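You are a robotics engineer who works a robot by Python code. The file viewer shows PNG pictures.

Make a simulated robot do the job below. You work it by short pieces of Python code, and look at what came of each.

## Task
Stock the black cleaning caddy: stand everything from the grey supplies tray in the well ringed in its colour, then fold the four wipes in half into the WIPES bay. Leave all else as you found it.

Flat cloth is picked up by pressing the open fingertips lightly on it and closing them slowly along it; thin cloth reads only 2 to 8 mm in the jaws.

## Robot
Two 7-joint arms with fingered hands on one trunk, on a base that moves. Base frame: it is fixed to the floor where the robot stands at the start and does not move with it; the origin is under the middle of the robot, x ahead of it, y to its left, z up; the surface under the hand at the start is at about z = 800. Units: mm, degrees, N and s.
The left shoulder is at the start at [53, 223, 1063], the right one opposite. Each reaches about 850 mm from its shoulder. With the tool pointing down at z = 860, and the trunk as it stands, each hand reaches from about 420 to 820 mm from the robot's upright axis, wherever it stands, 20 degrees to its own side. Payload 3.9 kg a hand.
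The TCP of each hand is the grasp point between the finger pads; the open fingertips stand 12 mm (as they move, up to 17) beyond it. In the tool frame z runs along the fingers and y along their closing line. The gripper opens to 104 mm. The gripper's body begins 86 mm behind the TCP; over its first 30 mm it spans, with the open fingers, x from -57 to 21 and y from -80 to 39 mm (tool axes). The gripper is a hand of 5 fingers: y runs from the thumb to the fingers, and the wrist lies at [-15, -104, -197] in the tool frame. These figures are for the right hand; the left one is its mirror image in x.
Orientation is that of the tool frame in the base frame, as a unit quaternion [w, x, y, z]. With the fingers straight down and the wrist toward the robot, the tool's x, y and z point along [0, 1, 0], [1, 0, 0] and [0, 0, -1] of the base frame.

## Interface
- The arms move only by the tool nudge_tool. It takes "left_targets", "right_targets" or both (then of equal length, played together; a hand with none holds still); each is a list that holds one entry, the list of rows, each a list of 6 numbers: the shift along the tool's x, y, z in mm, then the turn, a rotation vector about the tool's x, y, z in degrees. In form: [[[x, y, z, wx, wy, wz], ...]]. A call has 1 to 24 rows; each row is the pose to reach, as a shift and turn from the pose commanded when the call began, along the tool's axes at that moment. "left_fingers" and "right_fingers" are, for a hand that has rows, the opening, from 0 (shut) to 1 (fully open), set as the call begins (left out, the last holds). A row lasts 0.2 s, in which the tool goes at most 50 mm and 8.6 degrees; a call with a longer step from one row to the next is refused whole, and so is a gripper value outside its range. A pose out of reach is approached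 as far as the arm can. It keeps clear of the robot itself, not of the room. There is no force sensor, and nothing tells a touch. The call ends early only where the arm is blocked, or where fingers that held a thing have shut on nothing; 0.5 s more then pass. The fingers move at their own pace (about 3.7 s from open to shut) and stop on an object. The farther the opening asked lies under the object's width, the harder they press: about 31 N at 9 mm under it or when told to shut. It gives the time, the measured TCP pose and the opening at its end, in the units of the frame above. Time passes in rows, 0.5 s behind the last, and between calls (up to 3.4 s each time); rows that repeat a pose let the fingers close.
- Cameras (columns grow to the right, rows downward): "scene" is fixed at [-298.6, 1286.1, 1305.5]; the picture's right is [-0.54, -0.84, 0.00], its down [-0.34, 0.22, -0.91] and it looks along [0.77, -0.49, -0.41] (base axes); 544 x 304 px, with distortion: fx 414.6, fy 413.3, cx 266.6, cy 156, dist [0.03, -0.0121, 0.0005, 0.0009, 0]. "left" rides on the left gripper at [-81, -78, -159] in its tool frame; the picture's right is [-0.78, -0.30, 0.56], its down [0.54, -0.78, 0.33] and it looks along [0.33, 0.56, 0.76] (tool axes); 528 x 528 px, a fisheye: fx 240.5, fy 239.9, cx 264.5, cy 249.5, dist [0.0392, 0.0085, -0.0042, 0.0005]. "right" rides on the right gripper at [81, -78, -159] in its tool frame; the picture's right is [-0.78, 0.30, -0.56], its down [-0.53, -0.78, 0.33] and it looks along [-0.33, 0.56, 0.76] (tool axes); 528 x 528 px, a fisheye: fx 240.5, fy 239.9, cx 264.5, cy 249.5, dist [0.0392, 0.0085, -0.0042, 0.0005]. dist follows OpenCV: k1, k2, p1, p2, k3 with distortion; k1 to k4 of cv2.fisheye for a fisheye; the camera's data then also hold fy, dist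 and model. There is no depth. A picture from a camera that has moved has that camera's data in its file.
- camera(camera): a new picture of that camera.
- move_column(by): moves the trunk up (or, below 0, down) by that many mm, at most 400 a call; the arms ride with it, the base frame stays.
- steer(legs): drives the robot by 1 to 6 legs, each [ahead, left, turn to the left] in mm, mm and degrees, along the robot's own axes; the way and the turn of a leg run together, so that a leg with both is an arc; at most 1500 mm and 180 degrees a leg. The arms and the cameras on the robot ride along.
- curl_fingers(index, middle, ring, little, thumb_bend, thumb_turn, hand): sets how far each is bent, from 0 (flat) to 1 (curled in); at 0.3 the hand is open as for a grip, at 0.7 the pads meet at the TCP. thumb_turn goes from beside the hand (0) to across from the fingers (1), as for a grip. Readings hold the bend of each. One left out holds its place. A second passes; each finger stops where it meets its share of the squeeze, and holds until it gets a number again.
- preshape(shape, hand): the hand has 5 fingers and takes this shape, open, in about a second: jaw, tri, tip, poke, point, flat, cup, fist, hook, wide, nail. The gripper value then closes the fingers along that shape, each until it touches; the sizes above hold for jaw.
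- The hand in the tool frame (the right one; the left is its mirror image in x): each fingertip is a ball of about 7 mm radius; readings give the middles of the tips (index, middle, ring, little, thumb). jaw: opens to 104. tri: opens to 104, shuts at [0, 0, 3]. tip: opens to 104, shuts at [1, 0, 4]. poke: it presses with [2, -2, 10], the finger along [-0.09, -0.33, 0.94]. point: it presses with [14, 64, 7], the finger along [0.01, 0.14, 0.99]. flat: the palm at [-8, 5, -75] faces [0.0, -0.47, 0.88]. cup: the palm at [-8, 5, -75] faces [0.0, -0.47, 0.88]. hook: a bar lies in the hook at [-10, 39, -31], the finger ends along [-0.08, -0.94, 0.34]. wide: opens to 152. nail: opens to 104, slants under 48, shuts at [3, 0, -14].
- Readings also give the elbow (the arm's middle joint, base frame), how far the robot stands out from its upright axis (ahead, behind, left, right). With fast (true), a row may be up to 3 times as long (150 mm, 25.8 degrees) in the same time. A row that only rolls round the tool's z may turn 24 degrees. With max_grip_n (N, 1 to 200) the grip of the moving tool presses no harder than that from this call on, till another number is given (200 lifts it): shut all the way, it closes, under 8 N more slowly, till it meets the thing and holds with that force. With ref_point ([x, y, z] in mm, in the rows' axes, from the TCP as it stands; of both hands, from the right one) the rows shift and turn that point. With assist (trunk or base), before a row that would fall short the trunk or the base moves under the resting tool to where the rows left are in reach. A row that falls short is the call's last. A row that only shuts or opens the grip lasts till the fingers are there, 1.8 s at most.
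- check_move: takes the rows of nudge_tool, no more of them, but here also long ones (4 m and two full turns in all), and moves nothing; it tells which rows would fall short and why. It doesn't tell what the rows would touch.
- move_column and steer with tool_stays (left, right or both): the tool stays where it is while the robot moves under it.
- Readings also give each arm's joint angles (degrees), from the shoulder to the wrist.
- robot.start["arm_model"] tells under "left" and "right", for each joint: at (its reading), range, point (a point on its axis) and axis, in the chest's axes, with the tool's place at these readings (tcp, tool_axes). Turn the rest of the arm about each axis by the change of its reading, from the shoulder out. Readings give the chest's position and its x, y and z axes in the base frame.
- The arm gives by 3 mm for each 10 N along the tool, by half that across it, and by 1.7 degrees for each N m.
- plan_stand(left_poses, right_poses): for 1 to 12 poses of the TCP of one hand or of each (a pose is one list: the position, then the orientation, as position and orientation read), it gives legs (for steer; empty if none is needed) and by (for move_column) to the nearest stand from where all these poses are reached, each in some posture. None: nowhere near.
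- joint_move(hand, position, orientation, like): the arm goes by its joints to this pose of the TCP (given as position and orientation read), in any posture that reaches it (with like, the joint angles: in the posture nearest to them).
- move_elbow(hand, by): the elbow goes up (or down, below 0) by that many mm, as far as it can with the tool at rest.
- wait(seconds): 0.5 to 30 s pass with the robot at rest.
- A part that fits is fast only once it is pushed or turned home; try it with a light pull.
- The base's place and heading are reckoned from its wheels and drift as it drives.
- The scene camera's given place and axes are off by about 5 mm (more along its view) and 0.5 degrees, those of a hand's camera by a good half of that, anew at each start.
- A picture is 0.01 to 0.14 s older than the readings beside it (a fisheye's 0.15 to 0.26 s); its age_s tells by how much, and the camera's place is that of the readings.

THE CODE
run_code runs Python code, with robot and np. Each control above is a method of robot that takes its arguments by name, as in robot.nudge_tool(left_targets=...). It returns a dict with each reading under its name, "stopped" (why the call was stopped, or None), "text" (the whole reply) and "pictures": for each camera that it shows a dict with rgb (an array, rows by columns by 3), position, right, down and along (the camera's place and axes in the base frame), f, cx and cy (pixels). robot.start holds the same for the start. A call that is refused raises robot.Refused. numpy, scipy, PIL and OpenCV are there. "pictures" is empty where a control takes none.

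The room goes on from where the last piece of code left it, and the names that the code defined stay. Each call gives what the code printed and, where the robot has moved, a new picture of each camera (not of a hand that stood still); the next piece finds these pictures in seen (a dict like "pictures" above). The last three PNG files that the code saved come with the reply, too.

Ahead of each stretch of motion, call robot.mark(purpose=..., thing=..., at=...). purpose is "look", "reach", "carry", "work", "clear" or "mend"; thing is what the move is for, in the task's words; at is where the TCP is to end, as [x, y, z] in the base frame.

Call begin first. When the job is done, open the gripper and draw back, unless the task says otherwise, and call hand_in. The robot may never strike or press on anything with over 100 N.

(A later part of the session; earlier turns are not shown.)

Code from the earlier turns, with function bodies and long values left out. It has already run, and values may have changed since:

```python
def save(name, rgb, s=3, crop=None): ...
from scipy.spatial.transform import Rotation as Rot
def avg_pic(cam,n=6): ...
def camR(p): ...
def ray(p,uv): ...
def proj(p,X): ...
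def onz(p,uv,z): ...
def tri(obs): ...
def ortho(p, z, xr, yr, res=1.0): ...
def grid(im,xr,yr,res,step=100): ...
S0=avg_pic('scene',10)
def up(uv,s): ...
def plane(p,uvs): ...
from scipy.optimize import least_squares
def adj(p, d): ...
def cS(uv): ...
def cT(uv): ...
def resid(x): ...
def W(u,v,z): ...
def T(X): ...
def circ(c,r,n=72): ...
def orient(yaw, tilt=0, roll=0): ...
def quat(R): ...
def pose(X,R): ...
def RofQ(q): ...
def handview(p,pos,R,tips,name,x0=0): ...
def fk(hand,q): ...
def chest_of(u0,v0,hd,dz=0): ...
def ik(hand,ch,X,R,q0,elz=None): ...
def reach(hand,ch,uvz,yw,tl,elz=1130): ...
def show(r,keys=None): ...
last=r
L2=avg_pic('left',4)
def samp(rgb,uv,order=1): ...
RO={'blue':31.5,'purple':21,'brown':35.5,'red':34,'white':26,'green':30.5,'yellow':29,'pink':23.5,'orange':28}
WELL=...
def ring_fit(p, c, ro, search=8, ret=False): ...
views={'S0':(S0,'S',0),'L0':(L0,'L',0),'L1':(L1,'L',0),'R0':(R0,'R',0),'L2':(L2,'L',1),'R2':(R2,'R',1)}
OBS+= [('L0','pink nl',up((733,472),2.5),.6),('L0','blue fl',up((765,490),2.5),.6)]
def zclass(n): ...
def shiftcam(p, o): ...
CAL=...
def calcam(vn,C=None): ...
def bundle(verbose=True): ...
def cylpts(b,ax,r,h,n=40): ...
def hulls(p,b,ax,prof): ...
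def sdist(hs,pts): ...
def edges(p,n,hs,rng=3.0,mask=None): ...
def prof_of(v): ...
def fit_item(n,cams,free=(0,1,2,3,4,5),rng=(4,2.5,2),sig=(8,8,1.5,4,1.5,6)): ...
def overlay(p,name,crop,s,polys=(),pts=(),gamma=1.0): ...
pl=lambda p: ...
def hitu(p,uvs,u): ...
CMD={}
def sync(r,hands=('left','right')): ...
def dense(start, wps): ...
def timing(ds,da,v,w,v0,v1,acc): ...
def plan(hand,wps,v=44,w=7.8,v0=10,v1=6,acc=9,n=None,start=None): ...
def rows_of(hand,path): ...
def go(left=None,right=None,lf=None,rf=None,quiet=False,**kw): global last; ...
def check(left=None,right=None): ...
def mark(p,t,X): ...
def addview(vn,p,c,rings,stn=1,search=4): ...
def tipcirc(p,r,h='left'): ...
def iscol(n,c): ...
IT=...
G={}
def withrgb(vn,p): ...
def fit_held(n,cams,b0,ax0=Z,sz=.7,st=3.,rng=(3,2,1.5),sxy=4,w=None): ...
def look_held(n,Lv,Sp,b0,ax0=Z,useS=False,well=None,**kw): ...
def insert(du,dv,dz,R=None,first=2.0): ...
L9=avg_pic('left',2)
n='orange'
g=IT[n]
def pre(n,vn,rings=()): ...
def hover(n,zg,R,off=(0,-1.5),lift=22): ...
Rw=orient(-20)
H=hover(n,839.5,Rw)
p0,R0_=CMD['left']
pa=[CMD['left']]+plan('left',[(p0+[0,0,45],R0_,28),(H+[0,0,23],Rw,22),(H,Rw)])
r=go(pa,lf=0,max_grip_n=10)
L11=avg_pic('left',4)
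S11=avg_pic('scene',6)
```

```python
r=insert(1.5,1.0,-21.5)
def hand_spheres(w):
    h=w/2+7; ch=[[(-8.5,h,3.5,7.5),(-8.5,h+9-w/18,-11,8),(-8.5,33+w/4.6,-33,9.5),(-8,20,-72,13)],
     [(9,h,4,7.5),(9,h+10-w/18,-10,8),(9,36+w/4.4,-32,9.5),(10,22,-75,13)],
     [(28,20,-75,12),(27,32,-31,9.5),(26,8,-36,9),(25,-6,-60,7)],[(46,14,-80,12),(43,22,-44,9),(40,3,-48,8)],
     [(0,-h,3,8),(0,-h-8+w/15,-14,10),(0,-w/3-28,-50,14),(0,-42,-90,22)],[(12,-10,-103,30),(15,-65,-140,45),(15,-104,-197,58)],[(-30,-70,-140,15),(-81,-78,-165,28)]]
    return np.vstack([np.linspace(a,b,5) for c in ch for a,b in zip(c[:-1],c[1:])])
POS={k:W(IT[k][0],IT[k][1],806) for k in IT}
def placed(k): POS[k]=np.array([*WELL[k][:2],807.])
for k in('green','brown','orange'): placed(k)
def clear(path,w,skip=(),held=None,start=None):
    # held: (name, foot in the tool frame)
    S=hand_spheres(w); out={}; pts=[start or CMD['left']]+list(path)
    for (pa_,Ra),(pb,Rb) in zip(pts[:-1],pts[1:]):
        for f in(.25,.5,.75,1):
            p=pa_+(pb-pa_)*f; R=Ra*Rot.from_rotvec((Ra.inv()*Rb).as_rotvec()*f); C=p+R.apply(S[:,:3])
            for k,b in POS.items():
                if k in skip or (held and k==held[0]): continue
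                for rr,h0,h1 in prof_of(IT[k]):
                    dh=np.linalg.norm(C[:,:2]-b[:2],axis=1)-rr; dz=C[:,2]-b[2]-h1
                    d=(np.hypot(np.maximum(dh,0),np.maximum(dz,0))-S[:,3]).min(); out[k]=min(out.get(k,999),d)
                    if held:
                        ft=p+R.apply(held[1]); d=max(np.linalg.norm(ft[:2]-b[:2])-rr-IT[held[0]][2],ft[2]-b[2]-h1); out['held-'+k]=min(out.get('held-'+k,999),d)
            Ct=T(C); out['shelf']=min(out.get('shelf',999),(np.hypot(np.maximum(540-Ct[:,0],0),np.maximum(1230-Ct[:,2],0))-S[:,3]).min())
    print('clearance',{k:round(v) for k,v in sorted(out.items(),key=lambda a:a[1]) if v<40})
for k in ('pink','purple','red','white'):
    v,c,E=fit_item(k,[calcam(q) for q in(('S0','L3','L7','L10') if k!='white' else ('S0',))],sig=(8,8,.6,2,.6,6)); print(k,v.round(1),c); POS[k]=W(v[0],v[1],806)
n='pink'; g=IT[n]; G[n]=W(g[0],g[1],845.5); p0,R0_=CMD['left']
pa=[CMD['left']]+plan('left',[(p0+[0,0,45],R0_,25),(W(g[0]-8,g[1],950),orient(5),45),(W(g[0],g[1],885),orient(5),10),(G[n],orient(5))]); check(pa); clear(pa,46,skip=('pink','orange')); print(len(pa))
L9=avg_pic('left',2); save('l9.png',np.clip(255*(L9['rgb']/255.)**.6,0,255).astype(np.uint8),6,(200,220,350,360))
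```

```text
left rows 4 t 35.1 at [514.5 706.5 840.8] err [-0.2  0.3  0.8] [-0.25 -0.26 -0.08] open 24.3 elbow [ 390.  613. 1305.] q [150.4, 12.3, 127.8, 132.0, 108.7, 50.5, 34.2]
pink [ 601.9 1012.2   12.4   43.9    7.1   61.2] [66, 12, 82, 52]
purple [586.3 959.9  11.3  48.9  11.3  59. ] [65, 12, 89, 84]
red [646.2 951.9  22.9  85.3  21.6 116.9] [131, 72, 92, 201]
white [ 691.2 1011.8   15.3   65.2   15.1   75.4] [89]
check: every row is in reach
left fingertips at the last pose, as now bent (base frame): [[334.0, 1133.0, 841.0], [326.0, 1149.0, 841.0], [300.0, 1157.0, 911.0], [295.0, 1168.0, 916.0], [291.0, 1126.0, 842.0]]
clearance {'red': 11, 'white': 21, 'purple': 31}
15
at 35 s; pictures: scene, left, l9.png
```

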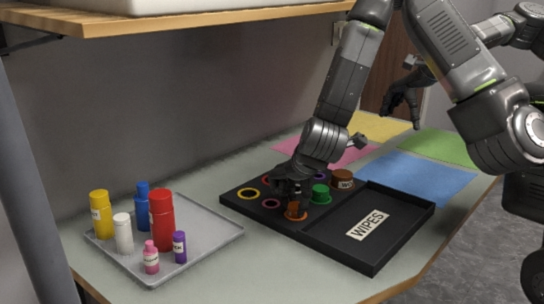

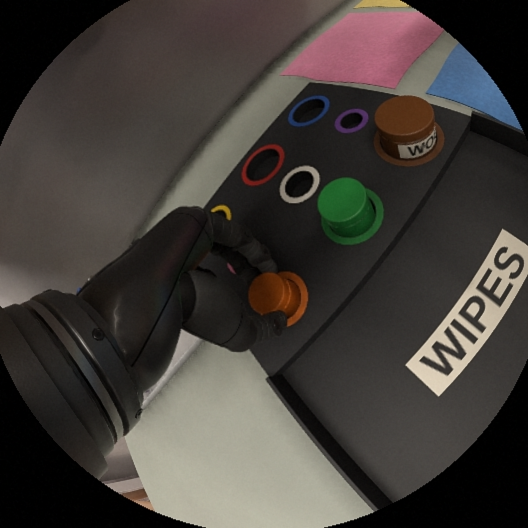

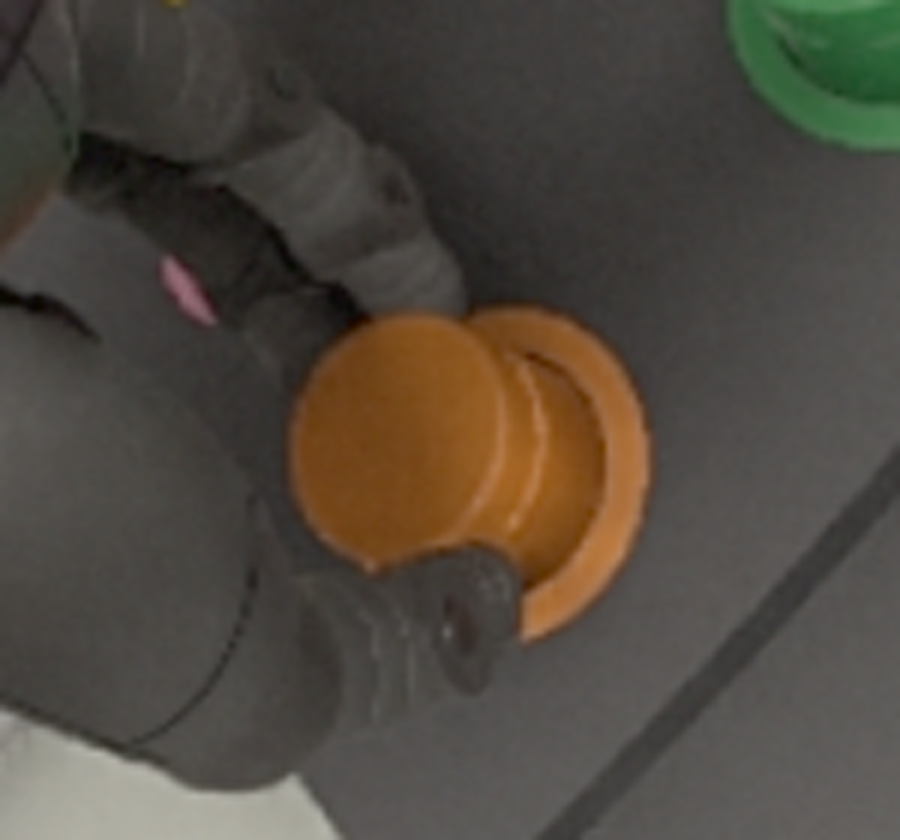

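```python
pa=[CMD['left']]+plan('left',[(p0+[0,0,48],R0_,25),(W(g[0]-30,g[1]+2,950),orient(5),45),(W(g[0],g[1],892),orient(5),14),(G[n],orient(5))]); clear(pa,46,skip=('pink','orange')); clear(pa[-1:],46,skip=('pink',),start=pa[-1])
mark('reach','pink bottle',G[n])
r=go(pa,lf=44/102)
pre(n,'L12');
```

```text
clearance {'white': 21, 'red': 22, 'purple': 31}
clearance {'white': 21, 'red': 22, 'purple': 31}
left rows 15 t 39.5 at [ 601.2 1012.1  845.1] err [-0.7 -0.1 -0.4] [-0.18 -0.15  0.06] open 43.5 elbow [ 419.  767. 1200.] q [137.8, 43.5, 112.1, 75.0, 87.6, 53.3, 81.1]
in tool [-1.3 -1.6 39.3] [42]
at 40 s; pictures: scene, left, fl.png
```

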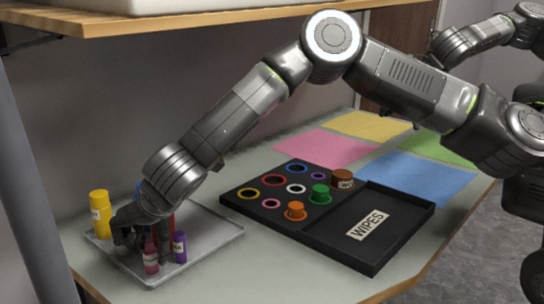

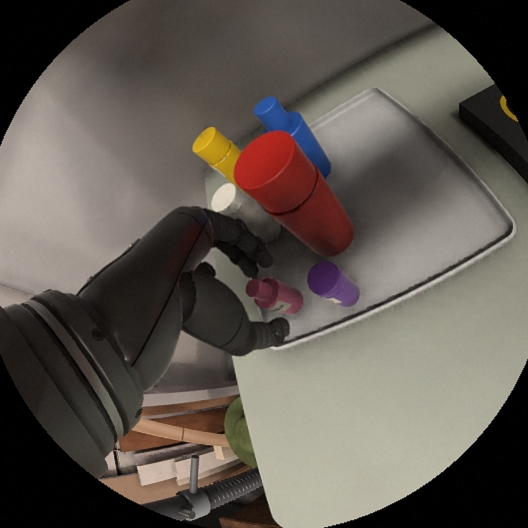

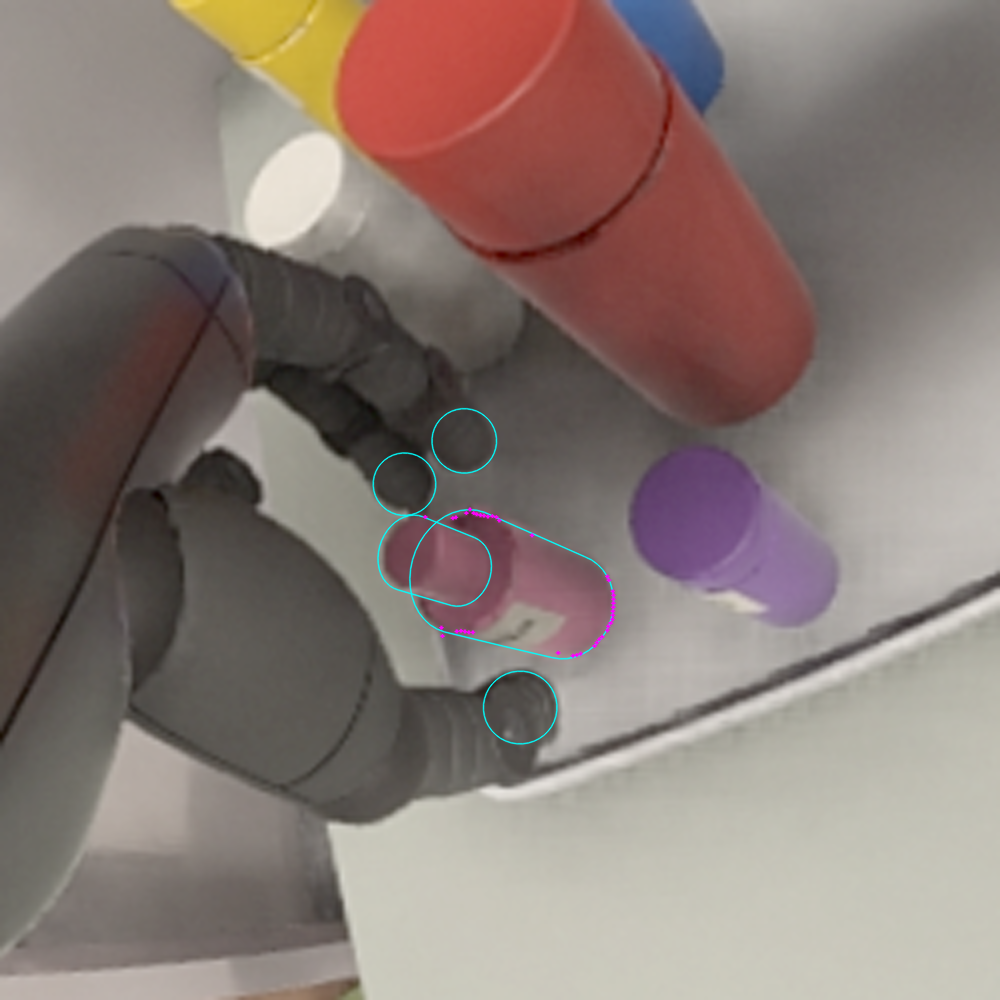

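```python
Rw=orient(-15); H=hover(n,845.5,Rw,off=(-.5,-2)); p0,R0_=CMD['left']
pa=[CMD['left']]+plan('left',[(p0+W(0,0,25),R0_,15),(W(575,1012,932),R0_,40),(H+[0,0,45],Rw,35),(H,Rw)]); check(pa); clear(pa,20,held=(n,[0,-2,39.5]))
mark('carry','pink bottle',H-[0,0,21])
r=go(pa,lf=0,max_grip_n=9); show(r,['left_f'])
L13=avg_pic('left',4); S13=avg_pic('scene',6); addview('L13',L13,'L',['purple','blue','white','red']); bundle(False)
IT['pink'][3]=43; IT['pink'][5]=60
b,ax=look_held(n,'L13',S13,np.array(last['left_position'])-[0,0,39.1],sz=.3)
```

```text
check: every row is in reach
left fingertips at the last pose, as now bent (base frame): [[405.0, 828.0, 864.0], [405.0, 845.0, 864.0], [369.0, 861.0, 923.0], [368.0, 873.0, 929.0], [346.0, 836.0, 864.0]]
clearance {'held-purple': 16, 'red': 18, 'white': 27, 'purple': 29, 'held-red': 36, 'orange': 36}
left rows 14 t 43.7 at [583.2 706.5 867.7] err [-0.6 -0.2  0.2] [-0.16  0.04  0.1 ] open 16.7 elbow [ 405.  552. 1284.] q [143.1, 2.9, 126.1, 120.8, 105.8, 52.3, 57.6]
left_fingertips [[-8.7, 13.6, 3.7], [8.9, 15.1, 4.4], [26.2, -5.6, -65.1], [37.5, -6.1, -70.8], [-0.3, -19.1, 2.5]]
L13 purple [-1.7  1.9] 16.1 48 0.05
L13 blue [-2.7  1.9] 26.0 48 0.08
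L13 white [-1.7  0.5] 19.6 48 0.06
L13 red [-2.8  0.5] 27.9 48 0.07
pink foot [583.7 708.3 828.6] off well [1.6 1.7 7.1] tilt [ 2.2 -0. ] [97]
at 44 s; pictures: scene, left, held.png
```

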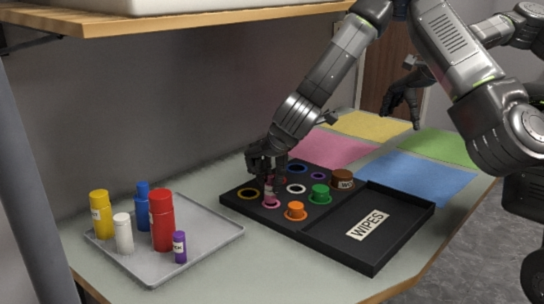

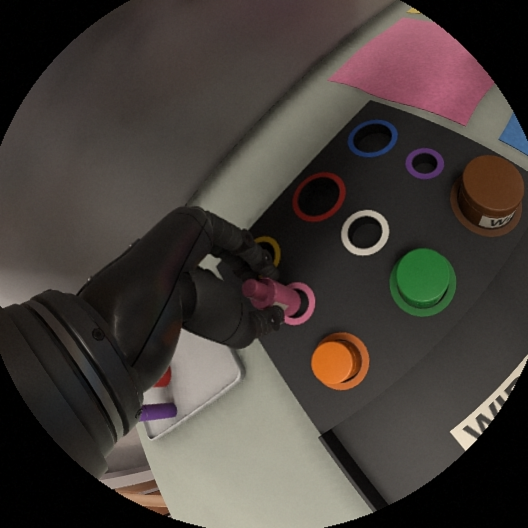

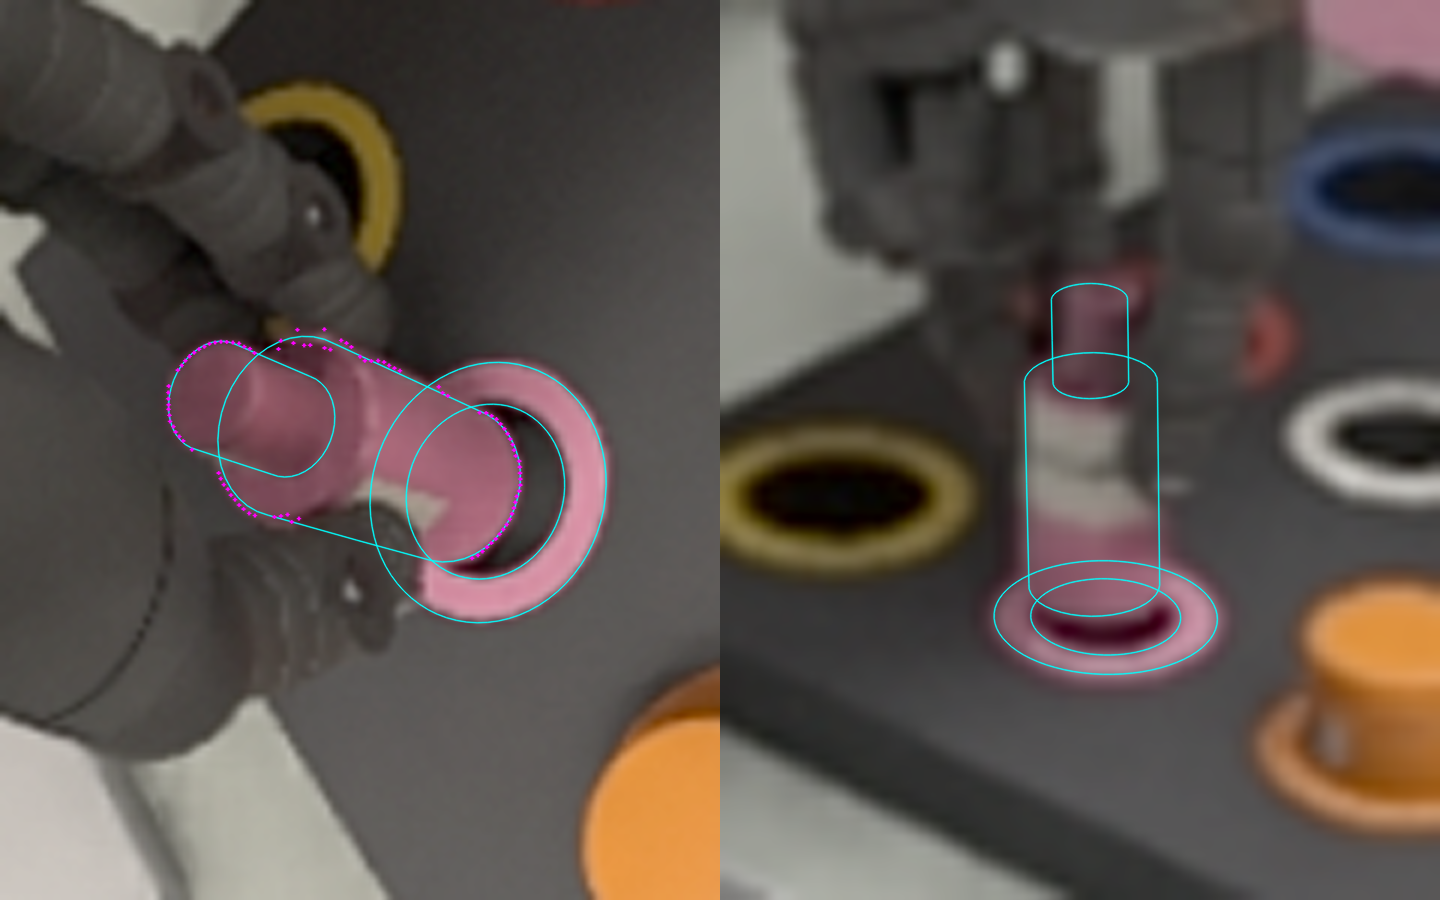

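```python
L14=avg_pic('left',4); S14=avg_pic('scene',6); print(L13['position'],L14['position'],L13['age_s'],L14['age_s'],np.abs(L13['rgb'].astype(float)-L14['rgb']).mean())
def drop(*vs):
    global OBS
    OBS=[o for o in OBS if o[0] not in vs]
    for v in vs: CAL['dv'].pop(v,None)
addview('L14',L14,'L',['purple','blue','white','red'])
print({k:v.round(2).tolist() for k,v in CAL['dv'].items()})
```

```text
[ 298.7  754.7 1026.7] [ 298.7  754.7 1026.7] 0.175 0.175 1.751853286654423
L14 purple [-1.4  1.5] 16.2 48 0.05
L14 blue [-2.3  1.5] 26.1 48 0.08
L14 white [-1.5  0.4] 19.7 48 0.06
L14 red [-2.3  0.5] 28.0 48 0.06
{'L0': [-0.18, -0.1, 0.31, -0.0, -0.03, 0.03], 'L1': [0.3, 0.31, 0.06, -0.06, 0.06, 0.0], 'L11': [0.26, -0.06, 0.15, -0.01, 0.02, 0.01], 'L13': [-1.06, -0.81, -0.89, 0.09, -0.02, -0.02], 'L2': [0.07, 1.46, 0.12, -0.07, -0.01, 0.01], 'L3': [0.01, 0.12, 0.11, -0.01, -0.01, 0.0], 'L4': [0.08, -0.0, -0.13, 0.0, 0.01, 0.0], 'L5': [-0.23, -0.57, -0.97, 0.04, -0.03, -0.02], 'L7': [0.05, -0.16, -0.03, 0.01, 0.0, -0.01], 'L8': [0.25, 0.22, 0.41, 0.01, 0.02, -0.02], 'R0': [0.08, 0.05, 0.06, 0.01, 0.02, -0.0], 'R2': [-0.15, -0.08, -0.12, -0.02, -0.0, 0.0]}
at 44 s; pictures: none, as the robot has not moved
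```

```python
drop('L14')
ZC={'L':np.array([.56,.33,.76]),'R':np.array([-.56,.33,.76])}
def dvprior(v,d):
    zc=ZC[views[v][1]]; a=d[:3]@zc
    return np.r_[(d[:3]-a*zc)/.6,a/(2.5 if v not in('L0','L1','R0','L4','L2','R2') else .6),d[3:]/.07]
def bundle(verbose=True):
    pn=sorted({o[1] for o in OBS}); vs=sorted({o[0] for o in OBS if o[0][0]!='S'}); sts=sorted(CAL['odo'])
    for n in pn:
        if n not in CAL['P']:
            o=[o for o in OBS if o[1]==n][0]; CAL['P'][n]=onz(calcam(o[0]),o[2],CAL['z'][zclass(n)])[0,:2]
    byv={v:[o for o in OBS if o[0]==v] for v in {o[0] for o in OBS}}
    def unpack(x):
        C={'S':x[:6],'L':x[6:12],'R':x[12:18],'z':dict(zip('trbf',x[18:22]))}; i=22
        C['odo']={s:x[i+3*j:i+3*j+3] for j,s in enumerate(sts)}; i+=3*len(sts)
        C['dv']={v:x[i+6*j:i+6*j+6] for j,v in enumerate(vs)}; i+=6*len(vs)
        C['P']=dict(zip(pn,x[i:].reshape(-1,2))); return C
    def res(x):
        C=unpack(x); r=[]
        for v,os_ in byv.items():
            X=np.array([[*C['P'][o[1]],C['z'][zclass(o[1])]] for o in os_])
            r.append(((proj(calcam(v,C),X)-np.array([o[2] for o in os_]))/np.array([o[3] for o in os_])[:,None]).ravel())
        r+=[x[:6]/[4,4,8,.4,.4,.4],x[6:12]/([2.2]*3+[.25]*3),x[12:18]/([2.2]*3+[.25]*3),[(x[18]-801)/3]]
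        r+=[dvprior(v,C['dv'][v]) for v in vs]
        r+=[C['odo'][s]/[30,30,3] for s in sts]
        return np.concatenate(r)
    x0=np.concatenate([CAL['S'],CAL['L'],CAL['R'],[CAL['z'][k] for k in 'trbf']]+[CAL['odo'][s] for s in sts]+[CAL['dv'].get(v,np.zeros(6)) for v in vs]+[CAL['P'][n] for n in pn])
    s=least_squares(res,x0,loss='soft_l1',x_scale='jac',max_nfev=25); CAL.update(unpack(s.x))
    if verbose:
        for k in 'SLR': print(k,CAL[k].round(2))
        print('z',{k:round(float(v),1) for k,v in CAL['z'].items()},'odo',CAL['odo'],'rms',np.sqrt(np.mean(s.fun**2)).round(2))
    for n in RO: WELL[n]=np.array([*CAL['P']['r'+n],CAL['z']['r']])
def dvworld(vn):
    p,c,stn=views[vn]; return calcam(vn)['position']-adj(p,CAL[c])['position']
bundle(); print({v:T(dvworld(v)).round(1).tolist() for v in CAL['dv']})
b,ax=look_held(n,'L13',S13,np.array(last['left_position'])-[0,0,39.1]+dvworld('L13'),sz=.3); print(T(WELL[n]))
```

```text
S [ 3.87  0.85 -2.65 -0.1   0.64 -0.4 ]
L [ 2.1  -0.56 -0.43 -0.45 -0.02 -0.23]
R [-1.73 -0.2  -1.56 -0.26  0.16  0.01]
z {'t': 801.3, 'r': 822.1, 'b': 825.1, 'f': 807.1} odo {0: array([-3.65805618, 12.32846635,  0.01570005])} rms 0.59
{'L0': [0.2, 12.9, 0.0], 'L1': [-0.5, 12.9, -0.3], 'L11': [0.0, -0.2, 0.4], 'L13': [0.2, 0.1, 3.3], 'L2': [-0.4, 0.8, -0.3], 'L3': [0.0, 0.0, 0.0], 'L4': [0.0, -0.2, 0.3], 'L5': [-0.2, -0.5, 2.0], 'L7': [-0.0, -0.1, 0.5], 'L8': [0.2, 0.2, -0.6], 'R0': [-0.2, 12.8, -0.1], 'R2': [0.0, 0.2, 0.1]}
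pink foot [581.9 708.5 832. ] off well [0.3 1.6 9.9] tilt [ 1.6 -0.6] [101]
[581.60279479 706.82898736 822.10344739]
at 44 s; pictures: held.png
```

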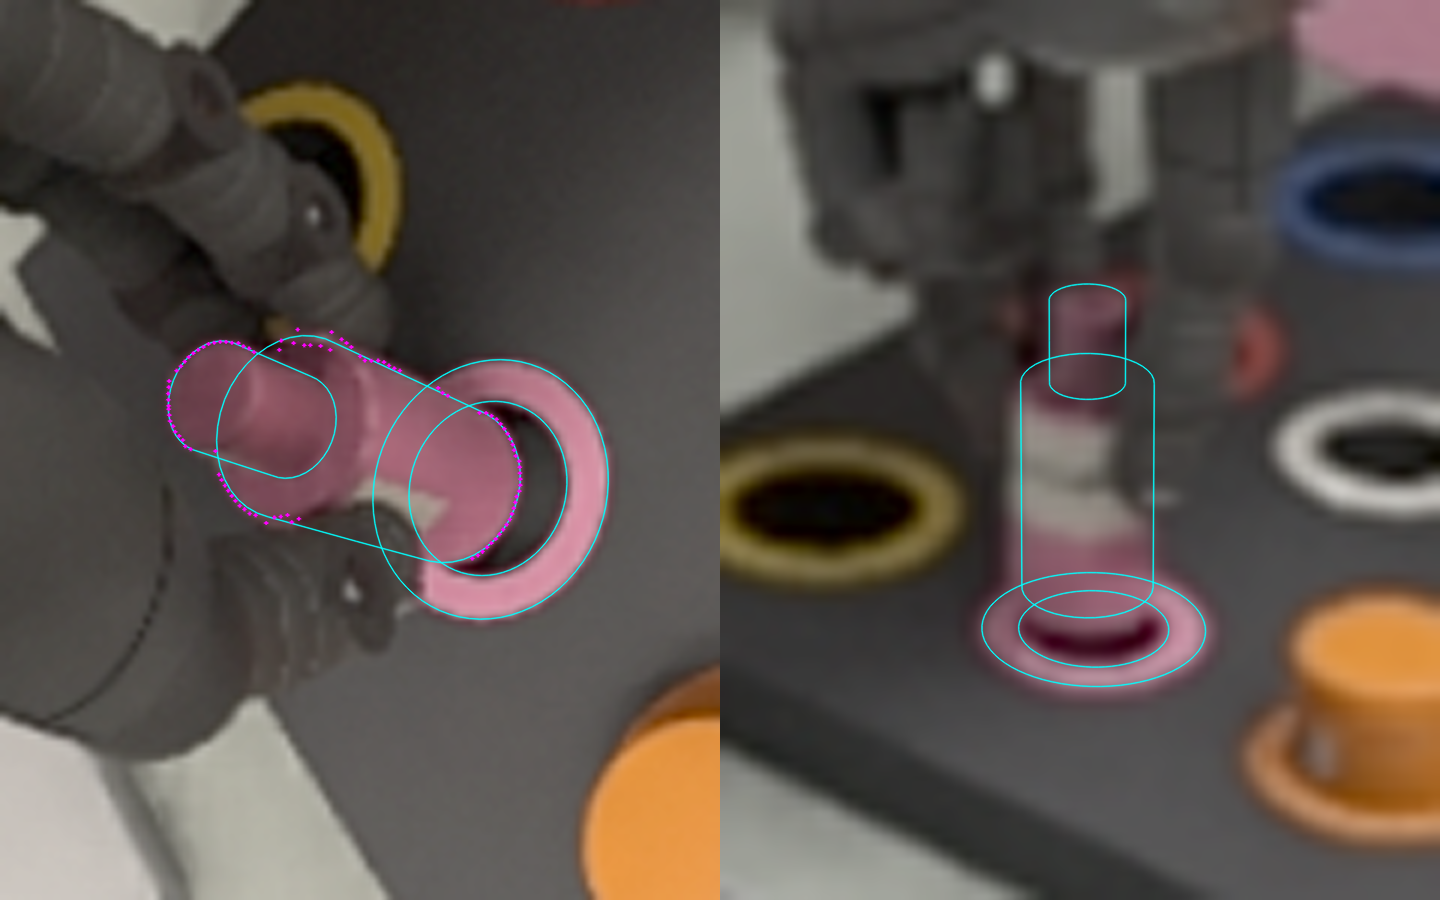

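```python
def sphere_polys(p,pos,R,w):
    return [proj(p,cylpts(pos+R.apply(s[:3]),pos+R.apply(s[:3])-p['position'],s[3],0)) for s in hand_spheres(w)[::2]]
cs=withrgb('S0',S13); overlay(cs,'hm.png',(225,85,375,215),8,sphere_polys(cs,np.array(last['left_position']),RofQ(last['left_orientation']),17),[],.5)
r=insert(-.8,-1.8,-21.5); placed('pink')
for k,vs in (('white',('S0','L12')),('yellow',('S0','L4','L12')),('blue',('S0','L4','L12')),('red',('S0','L10','L12')),('purple',('S0','L7','L10','L12'))):
    v,c,E=fit_item(k,[calcam(q) for q in vs],sig=(8,8,.6,2,.6,6)); print(k,v.round(1),c); POS[k]=W(v[0],v[1],806)
y=IT['yellow']
for yw,tl in((15,0),(25,0),(15,6)):
  for X in (W(y[0],y[1],898),W(y[0]+14,y[1]-10,938),W(785,940,938)):
    print(yw,tl,T(X).round(0),robot.check_move(left_targets=[rows_of('left',[(W(640,850,950),orient(yw,tl)),(X,orient(yw,tl))])])['text'].split('\n')[0][:300])
L9=avg_pic('left',2); save('l9.png',np.clip(255*(L9['rgb']/255.)**.6,0,255).astype(np.uint8),6,(200,220,350,360))
```

```text
left rows 4 t 45.0 at [582.7 705.  846.7] err [-0.3  0.   0.7] [-0.1  -0.06  0.1 ] open 17.0 elbow [ 417.  555. 1271.] q [140.2, 4.3, 127.8, 120.8, 110.2, 52.7, 53.9]
white [ 691.7 1011.2   15.4   65.8   15.1   74.7] [89, 24]
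yellow [ 766.4 1012.9   18.3   68.7   17.1   97.3] [114, 83, 97]
blue [729.7 937.4  20.7  73.4  11.6 102.5] [84, 118, 103]
red [646.  952.3  23.1  85.6  21.8 117.5] [125, 198, 170]
purple [586.  959.9  11.1  48.9  11.2  59.1] [69, 87, 83, 50]
15 0 [ 766. 1013.  898.] every row is in reach
15 0 [ 780. 1003.  938.] left hand would fall short: row 2 (row 2: joint 4 at its end (1 is at the shoulder); short by 9.0 mm and 0.0 degrees; no clear posture reaches the last pose from here; it does with the base 71.0 mm ahead and 71.0 to the left; it does with the tool turned by [29.0, -8.0, 0.0] degrees about the base a
15 0 [785. 940. 938.] every row is in reach
25 0 [ 766. 1013.  898.] every row is in reach
25 0 [ 780. 1003.  938.] every row is in reach
25 0 [785. 940. 938.] every row is in reach
15 6 [ 766. 1013.  898.] every row is in reach
15 6 [ 780. 1003.  938.] every row is in reach
15 6 [785. 940. 938.] every row is in reach
at 45 s; pictures: scene, left, hm.png, l9.png
```

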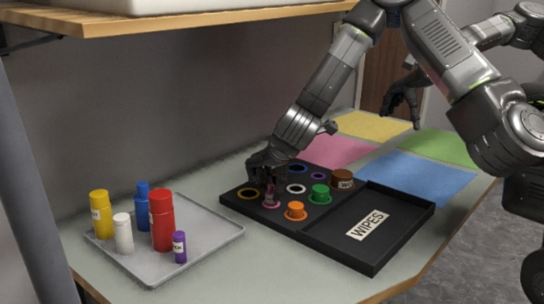

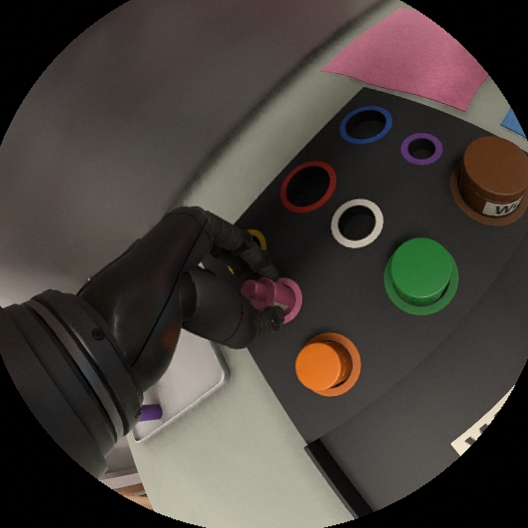

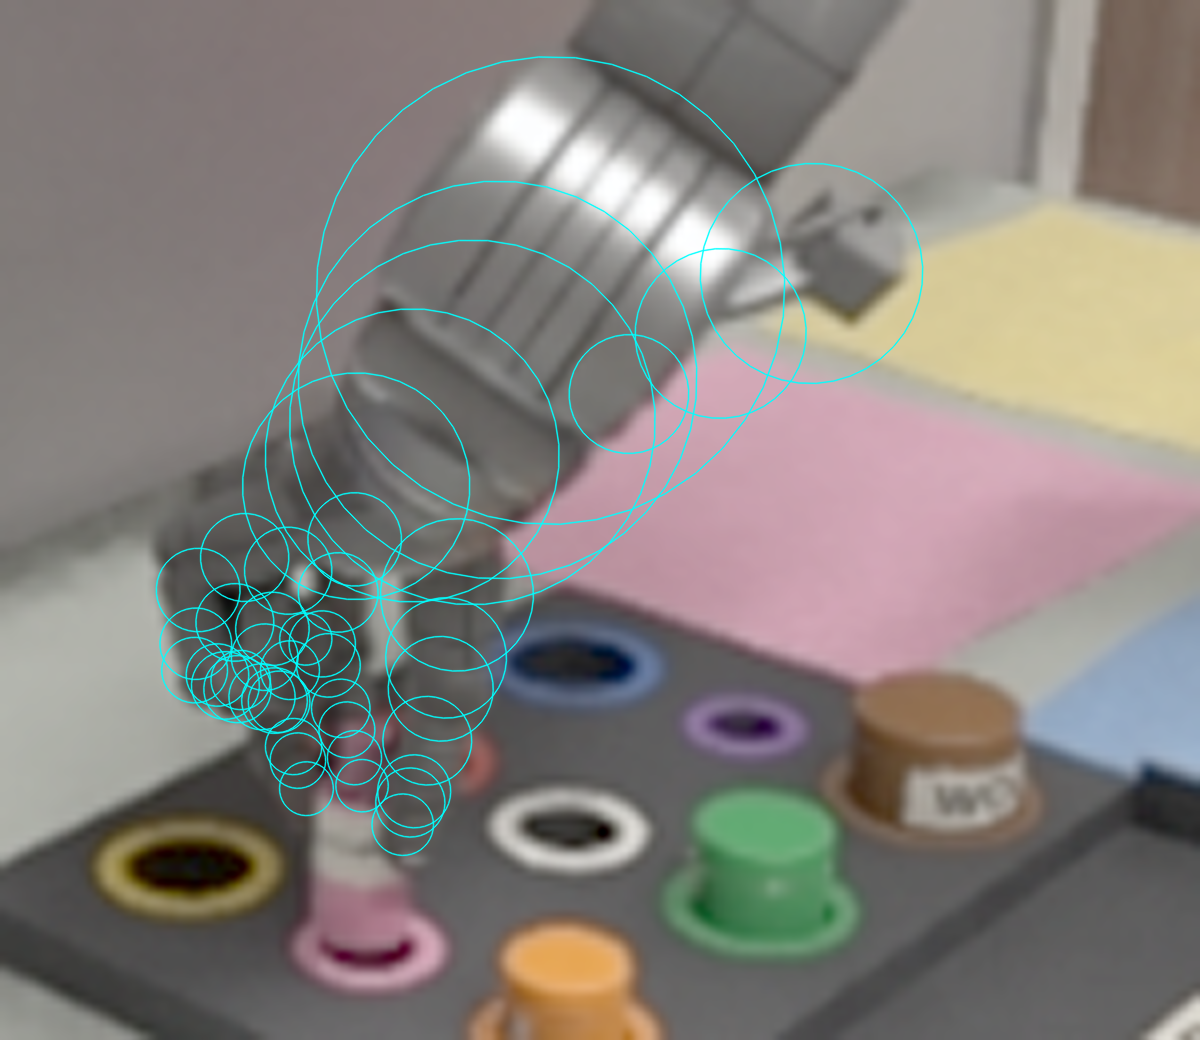

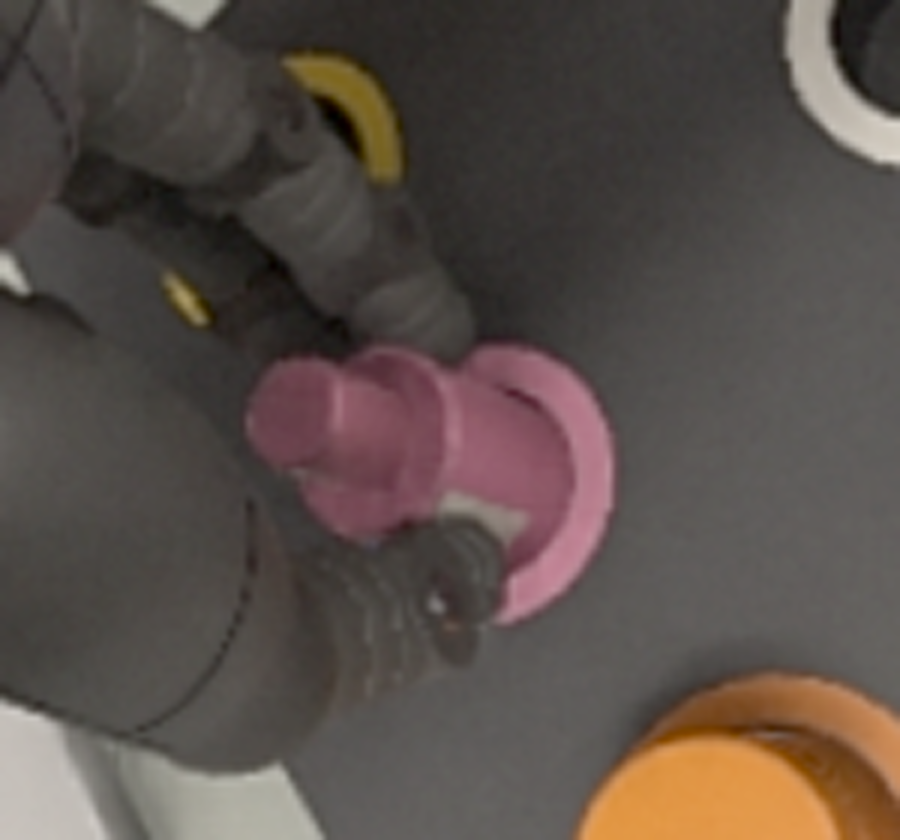

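```python
save('sh1.png',np.clip(255*(S0['rgb']/255.)**.7,0,255).astype(np.uint8),10,(0,0,130,70))
save('sh2.png',np.clip(255*(L2['rgb']/255.)**.7,0,255).astype(np.uint8),7,(0,50,100,250))
```

```text
at 45 s; pictures: sh1.png, sh2.png
```

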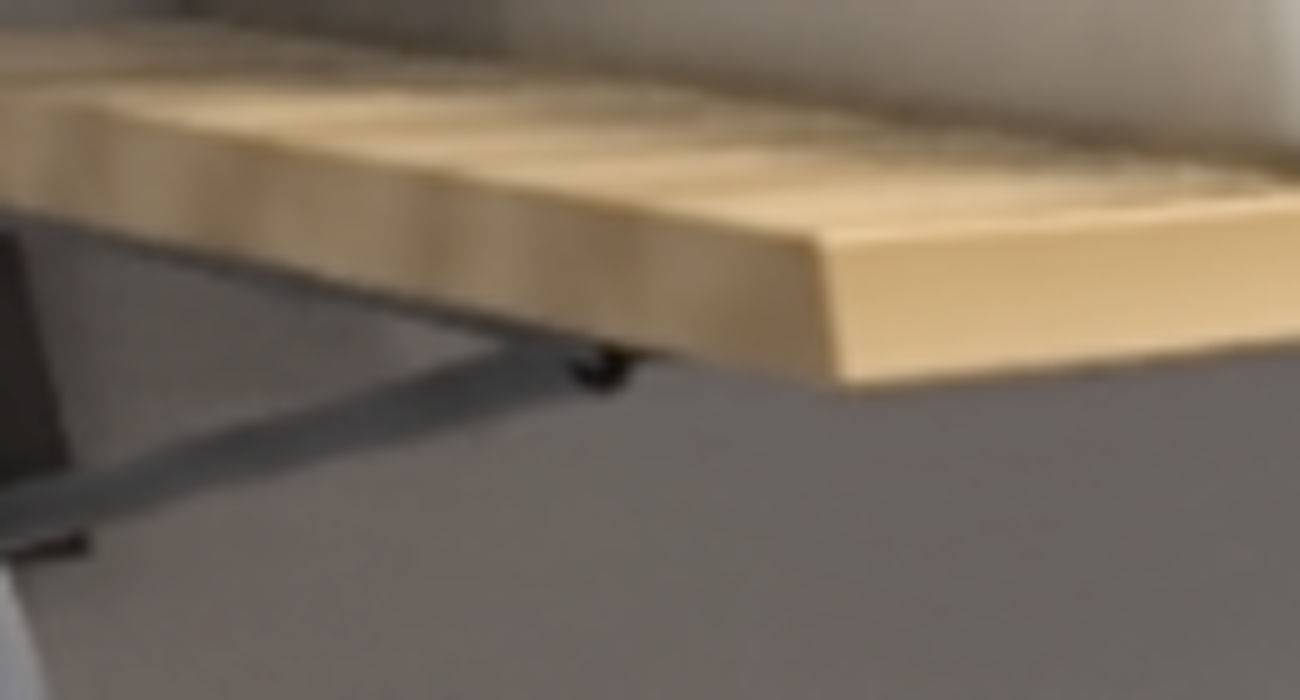

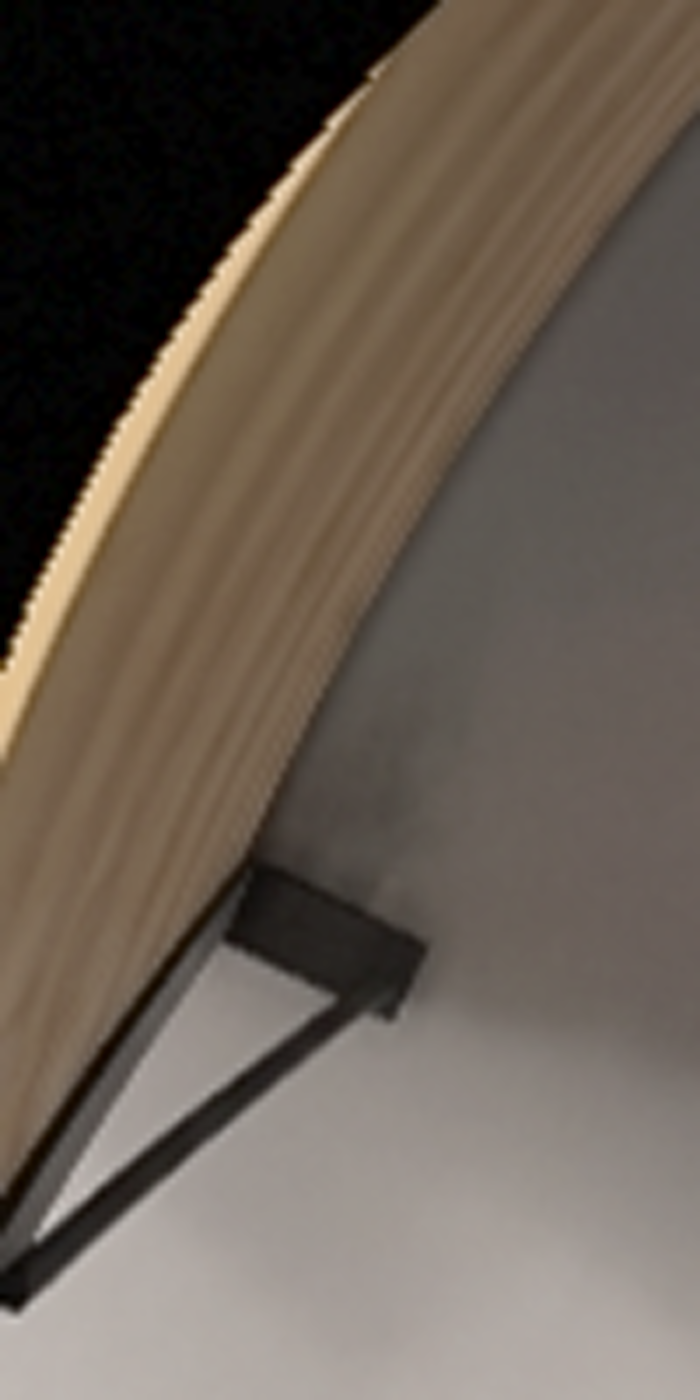

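```python
cL2=calcam('L2'); cL0=calcam('L0'); cS0=calcam('S0'); c2=lambda uv:up(uv,7)+[0,50]
for a,b_ in(((625,375),(15,1280)),((600,392),(20,1310)),((90,545),(428,945))):
    X,res=tri([(cS0,up(a,10)),(cL2,c2(b_))]); print(T(X).round(0),np.round(res,1))
for u in (520,540,560,580):
    print(u,'front L2',hitu(cL2,c2([(5,750),(130,465),(250,250),(350,105)]),u)[:,2].round(0),'L0',hitu(cL0,up([(2,538),(130,245),(308,5)],2.5),u)[:,2].round(0),'S',hitu(cS0,up([(842,388),(1290,342)],10),u)[:,1:].round(0).tolist())
print('rear',hitu(cL2,c2([(255,855),(400,550),(690,125)]),905).round(0))
def chest_now(): return np.array(last['chest position']),np.array(last['chest axes']).T
def sim_arm(hand,path,q=None,verbose=True):
    ch=chest_now(); q=np.array(q if q is not None else last[hand+'_joint angles'],float); worst=(999,); em=0
    for p,R in path:
        q,e,pts=ik(hand,ch,p,R,q); em=max(em,e)
        for f,rad in zip(np.linspace(0,1,11),[52,46,42,40,38,36,34,33,33,45,56]):
            c=pts[3]+f*(pts[5]-pts[3]); d=np.hypot(max(540-c[0],0),max(1230-c[2],0))-rad
            if d<worst[0]: worst=(round(d),round(f,1),T(p).round(0).tolist(),pts[3].round(0).tolist())
    if verbose: print('arm: shelf',worst,'max err',round(em,1),'end q',q.round(0),'elbow',pts[3].round(0))
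    return q
# test the prediction on the last long carry (pink)
q=sim_arm('left',pa,q=[137.8,43.5,112.1,75.0,87.6,53.3,81.1])
```

```text
[ 641. 1078. 1222.] [1.5 1.5]
[ 640. 1083. 1219.] [0.8 0.8]
[ 891. 1071. 1164.] [0.5 0.5]
520 front L2 [1229. 1229. 1229. 1228.] L0 [1227. 1226. 1229.] S [[1107.0, 1234.0], [1051.0, 1234.0]]
540 front L2 [1234. 1234. 1234. 1233.] L0 [1231. 1229. 1232.] S [[1097.0, 1231.0], [1039.0, 1231.0]]
560 front L2 [1239. 1239. 1239. 1238.] L0 [1234. 1233. 1236.] S [[1088.0, 1228.0], [1027.0, 1228.0]]
580 front L2 [1244. 1244. 1244. 1243.] L0 [1238. 1236. 1240.] S [[1078.0, 1225.0], [1015.0, 1225.0]]
rear [[ 905. 1075. 1230.]
 [ 905.  967. 1232.]
 [ 905.  814. 1230.]]
arm: shelf (67, np.float64(0.5), [580.0, 852.0, 922.0], [403.0, 639.0, 1291.0]) max err 0.0 end q [143.   4. 126. 120. 106.  52.  58.] elbow [ 407.  554. 1283.]
at 45 s; pictures: none, as the robot has not moved
```

```python
SH=525
def sim_arm(hand,path,q=None,verbose=True,ch=None):
    ch=ch or chest_now(); q=np.array(q if q is not None else last[hand+'_joint angles'],float); worst=(999,); em=0; qs=[]
    for p,R in path:
        q,e,pts=ik(hand,ch,p,R,q); em=max(em,e); qs.append(q)
        for f,rad in zip(np.linspace(0,1,11),[52,46,42,40,38,36,34,33,33,45,56]):
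            c=pts[3]+f*(pts[5]-pts[3]); d=np.hypot(max(SH-c[0],0),max(1230-c[2],0))-rad
            if d<worst[0]: worst=(round(d),round(float(f),1),T(p).round(0).tolist(),pts[3].round(0).tolist())
    if verbose: print('  arm: shelf',worst,'err',round(em,1),'end q',q.round(0),'elbow',pts[3].round(0),'min q4',round(min(a[3] for a in qs)))
    return q
def at(k,z,src=None): b=(src or POS)[k]; return np.array([b[0],b[1],z])
def trial(tl):
    save_=dict(POS); q=None; cur=CMD['left']
    def leg(name,wps,w,**kw):
        nonlocal q,cur
        pa=plan('left',wps,start=cur); print(name,len(pa)); clear(pa,w,start=cur,**kw); q=sim_arm('left',pa,q); cur=pa[-1]
    def ft(R,zg): return R.inv().apply([0,0,806-zg])
    Ry=orient(20,tl); Rw=orient(0,tl)
    leg('to yellow',[(cur[0]+[0,0,52],cur[1],25),(W(740,900,932),orient(15,tl),60),(at('yellow',930),Ry,22),(at('yellow',895),Ry)],52,skip=('yellow','pink'))
    leg('yellow',[(at('yellow',928)+W(8,0,0),Ry,18),(W(786,965,930),Ry,20),(W(782,900,930),orient(15,tl),40),(at('yellow',930,WELL),Rw,12),(at('yellow',917,WELL),Rw),(at('yellow',896,WELL),Rw)],32,held=('yellow',ft(Ry,895))); placed('yellow')
    R1=orient(8); Rw=orient(-15)
    leg('to white',[(cur[0]+[0,0,32],cur[1],20),(W(620,850,938),orient(5,tl/2),50),(W(660,1011,942),R1,30),(at('white',915),R1,12),(at('white',875),R1)],44,skip=('white','yellow'))
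    leg('white',[(at('white',910),R1,20),(W(590,1012,948),R1,45),(W(560,900,950),orient(0),50),(at('white',950,WELL),Rw,40),(at('white',876,WELL),Rw)],28,held=('white',ft(R1,875))); placed('white')
    POS.clear(); POS.update(save_)
for tl in (0,8): print('--- tilt',tl); trial(tl)
```

```text
--- tilt 0
to yellow 14
clearance {'blue': 11, 'orange': 15, 'white': 24}
  arm: shelf (5, 0.3, [696.0, 846.0, 923.0], [446.0, 610.0, 1238.0]) err 0.0 end q [109.  51. 110.  17.  80.  56. 148.] elbow [ 439.  787. 1091.] min q4 16
yellow 13
clearance {'held-blue': 14, 'blue': 20, 'white': 34, 'held-pink': 39, 'pink': 40}
  arm: shelf (7, 0.3, [708.0, 791.0, 930.0], [450.0, 549.0, 1222.0]) err 1.9 end q [131.  -7. 117. 109. 107.  53.  89.] elbow [ 423.  484. 1232.] min q4 7
to white 13
clearance {'red': 5, 'shelf': 34, 'pink': 37}
  arm: shelf (19, 0.3, [635.0, 912.0, 940.0], [445.0, 642.0, 1235.0]) err 0.0 end q [120.  43. 110.  52.  92.  59. 107.] elbow [ 452.  749. 1142.] min q4 52
white 17
clearance {'held-purple': 11, 'held-pink': 14, 'red': 19, 'held-red': 20, 'green': 31, 'held-green': 35, 'held-orange': 37}
  arm: shelf (37, 1.0, [580.0, 646.0, 950.0], [360.0, 437.0, 1271.0]) err 0.0 end q [137. -18. 127. 126. 114.  57.  70.] elbow [ 377.  433. 1250.] min q4 52
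--- tilt 8
to yellow 14
clearance {'blue': 7, 'orange': 15, 'white': 22, 'red': 40}
  arm: shelf (7, 0.3, [721.0, 879.0, 928.0], [446.0, 632.0, 1235.0]) err 0.0 end q [117.  42. 115.  41.  88.  45. 126.] elbow [ 457.  745. 1129.] min q4 41
yellow 13
clearance {'held-blue': 14, 'blue': 18, 'white': 32, 'pink': 38, 'held-pink': 39}
  arm: shelf (5, 0.3, [731.0, 825.0, 930.0], [445.0, 592.0, 1239.0]) err 0.0 end q [137.  -4. 124. 115. 120.  49.  72.] elbow [ 413.  507. 1259.] min q4 39
to white 13
clearance {'red': 6, 'shelf': 35, 'pink': 35}
  arm: shelf (22, 0.4, [646.0, 953.0, 941.0], [437.0, 686.0, 1234.0]) err 0.0 end q [123.  43. 112.  52.  88.  57. 107.] elbow [ 448.  753. 1149.] min q4 52
white 17
clearance {'held-purple': 11, 'held-pink': 14, 'red': 19, 'held-red': 20, 'green': 31, 'held-green': 35, 'held-orange': 37}
  arm: shelf (37, 1.0, [580.0, 646.0, 950.0], [352.0, 449.0, 1287.0]) err 0.0 end q [137. -18. 127. 126. 114.  57.  70.] elbow [ 377.  433. 1250.] min q4 52
at 45 s; pictures: none, as the robot has not moved
```

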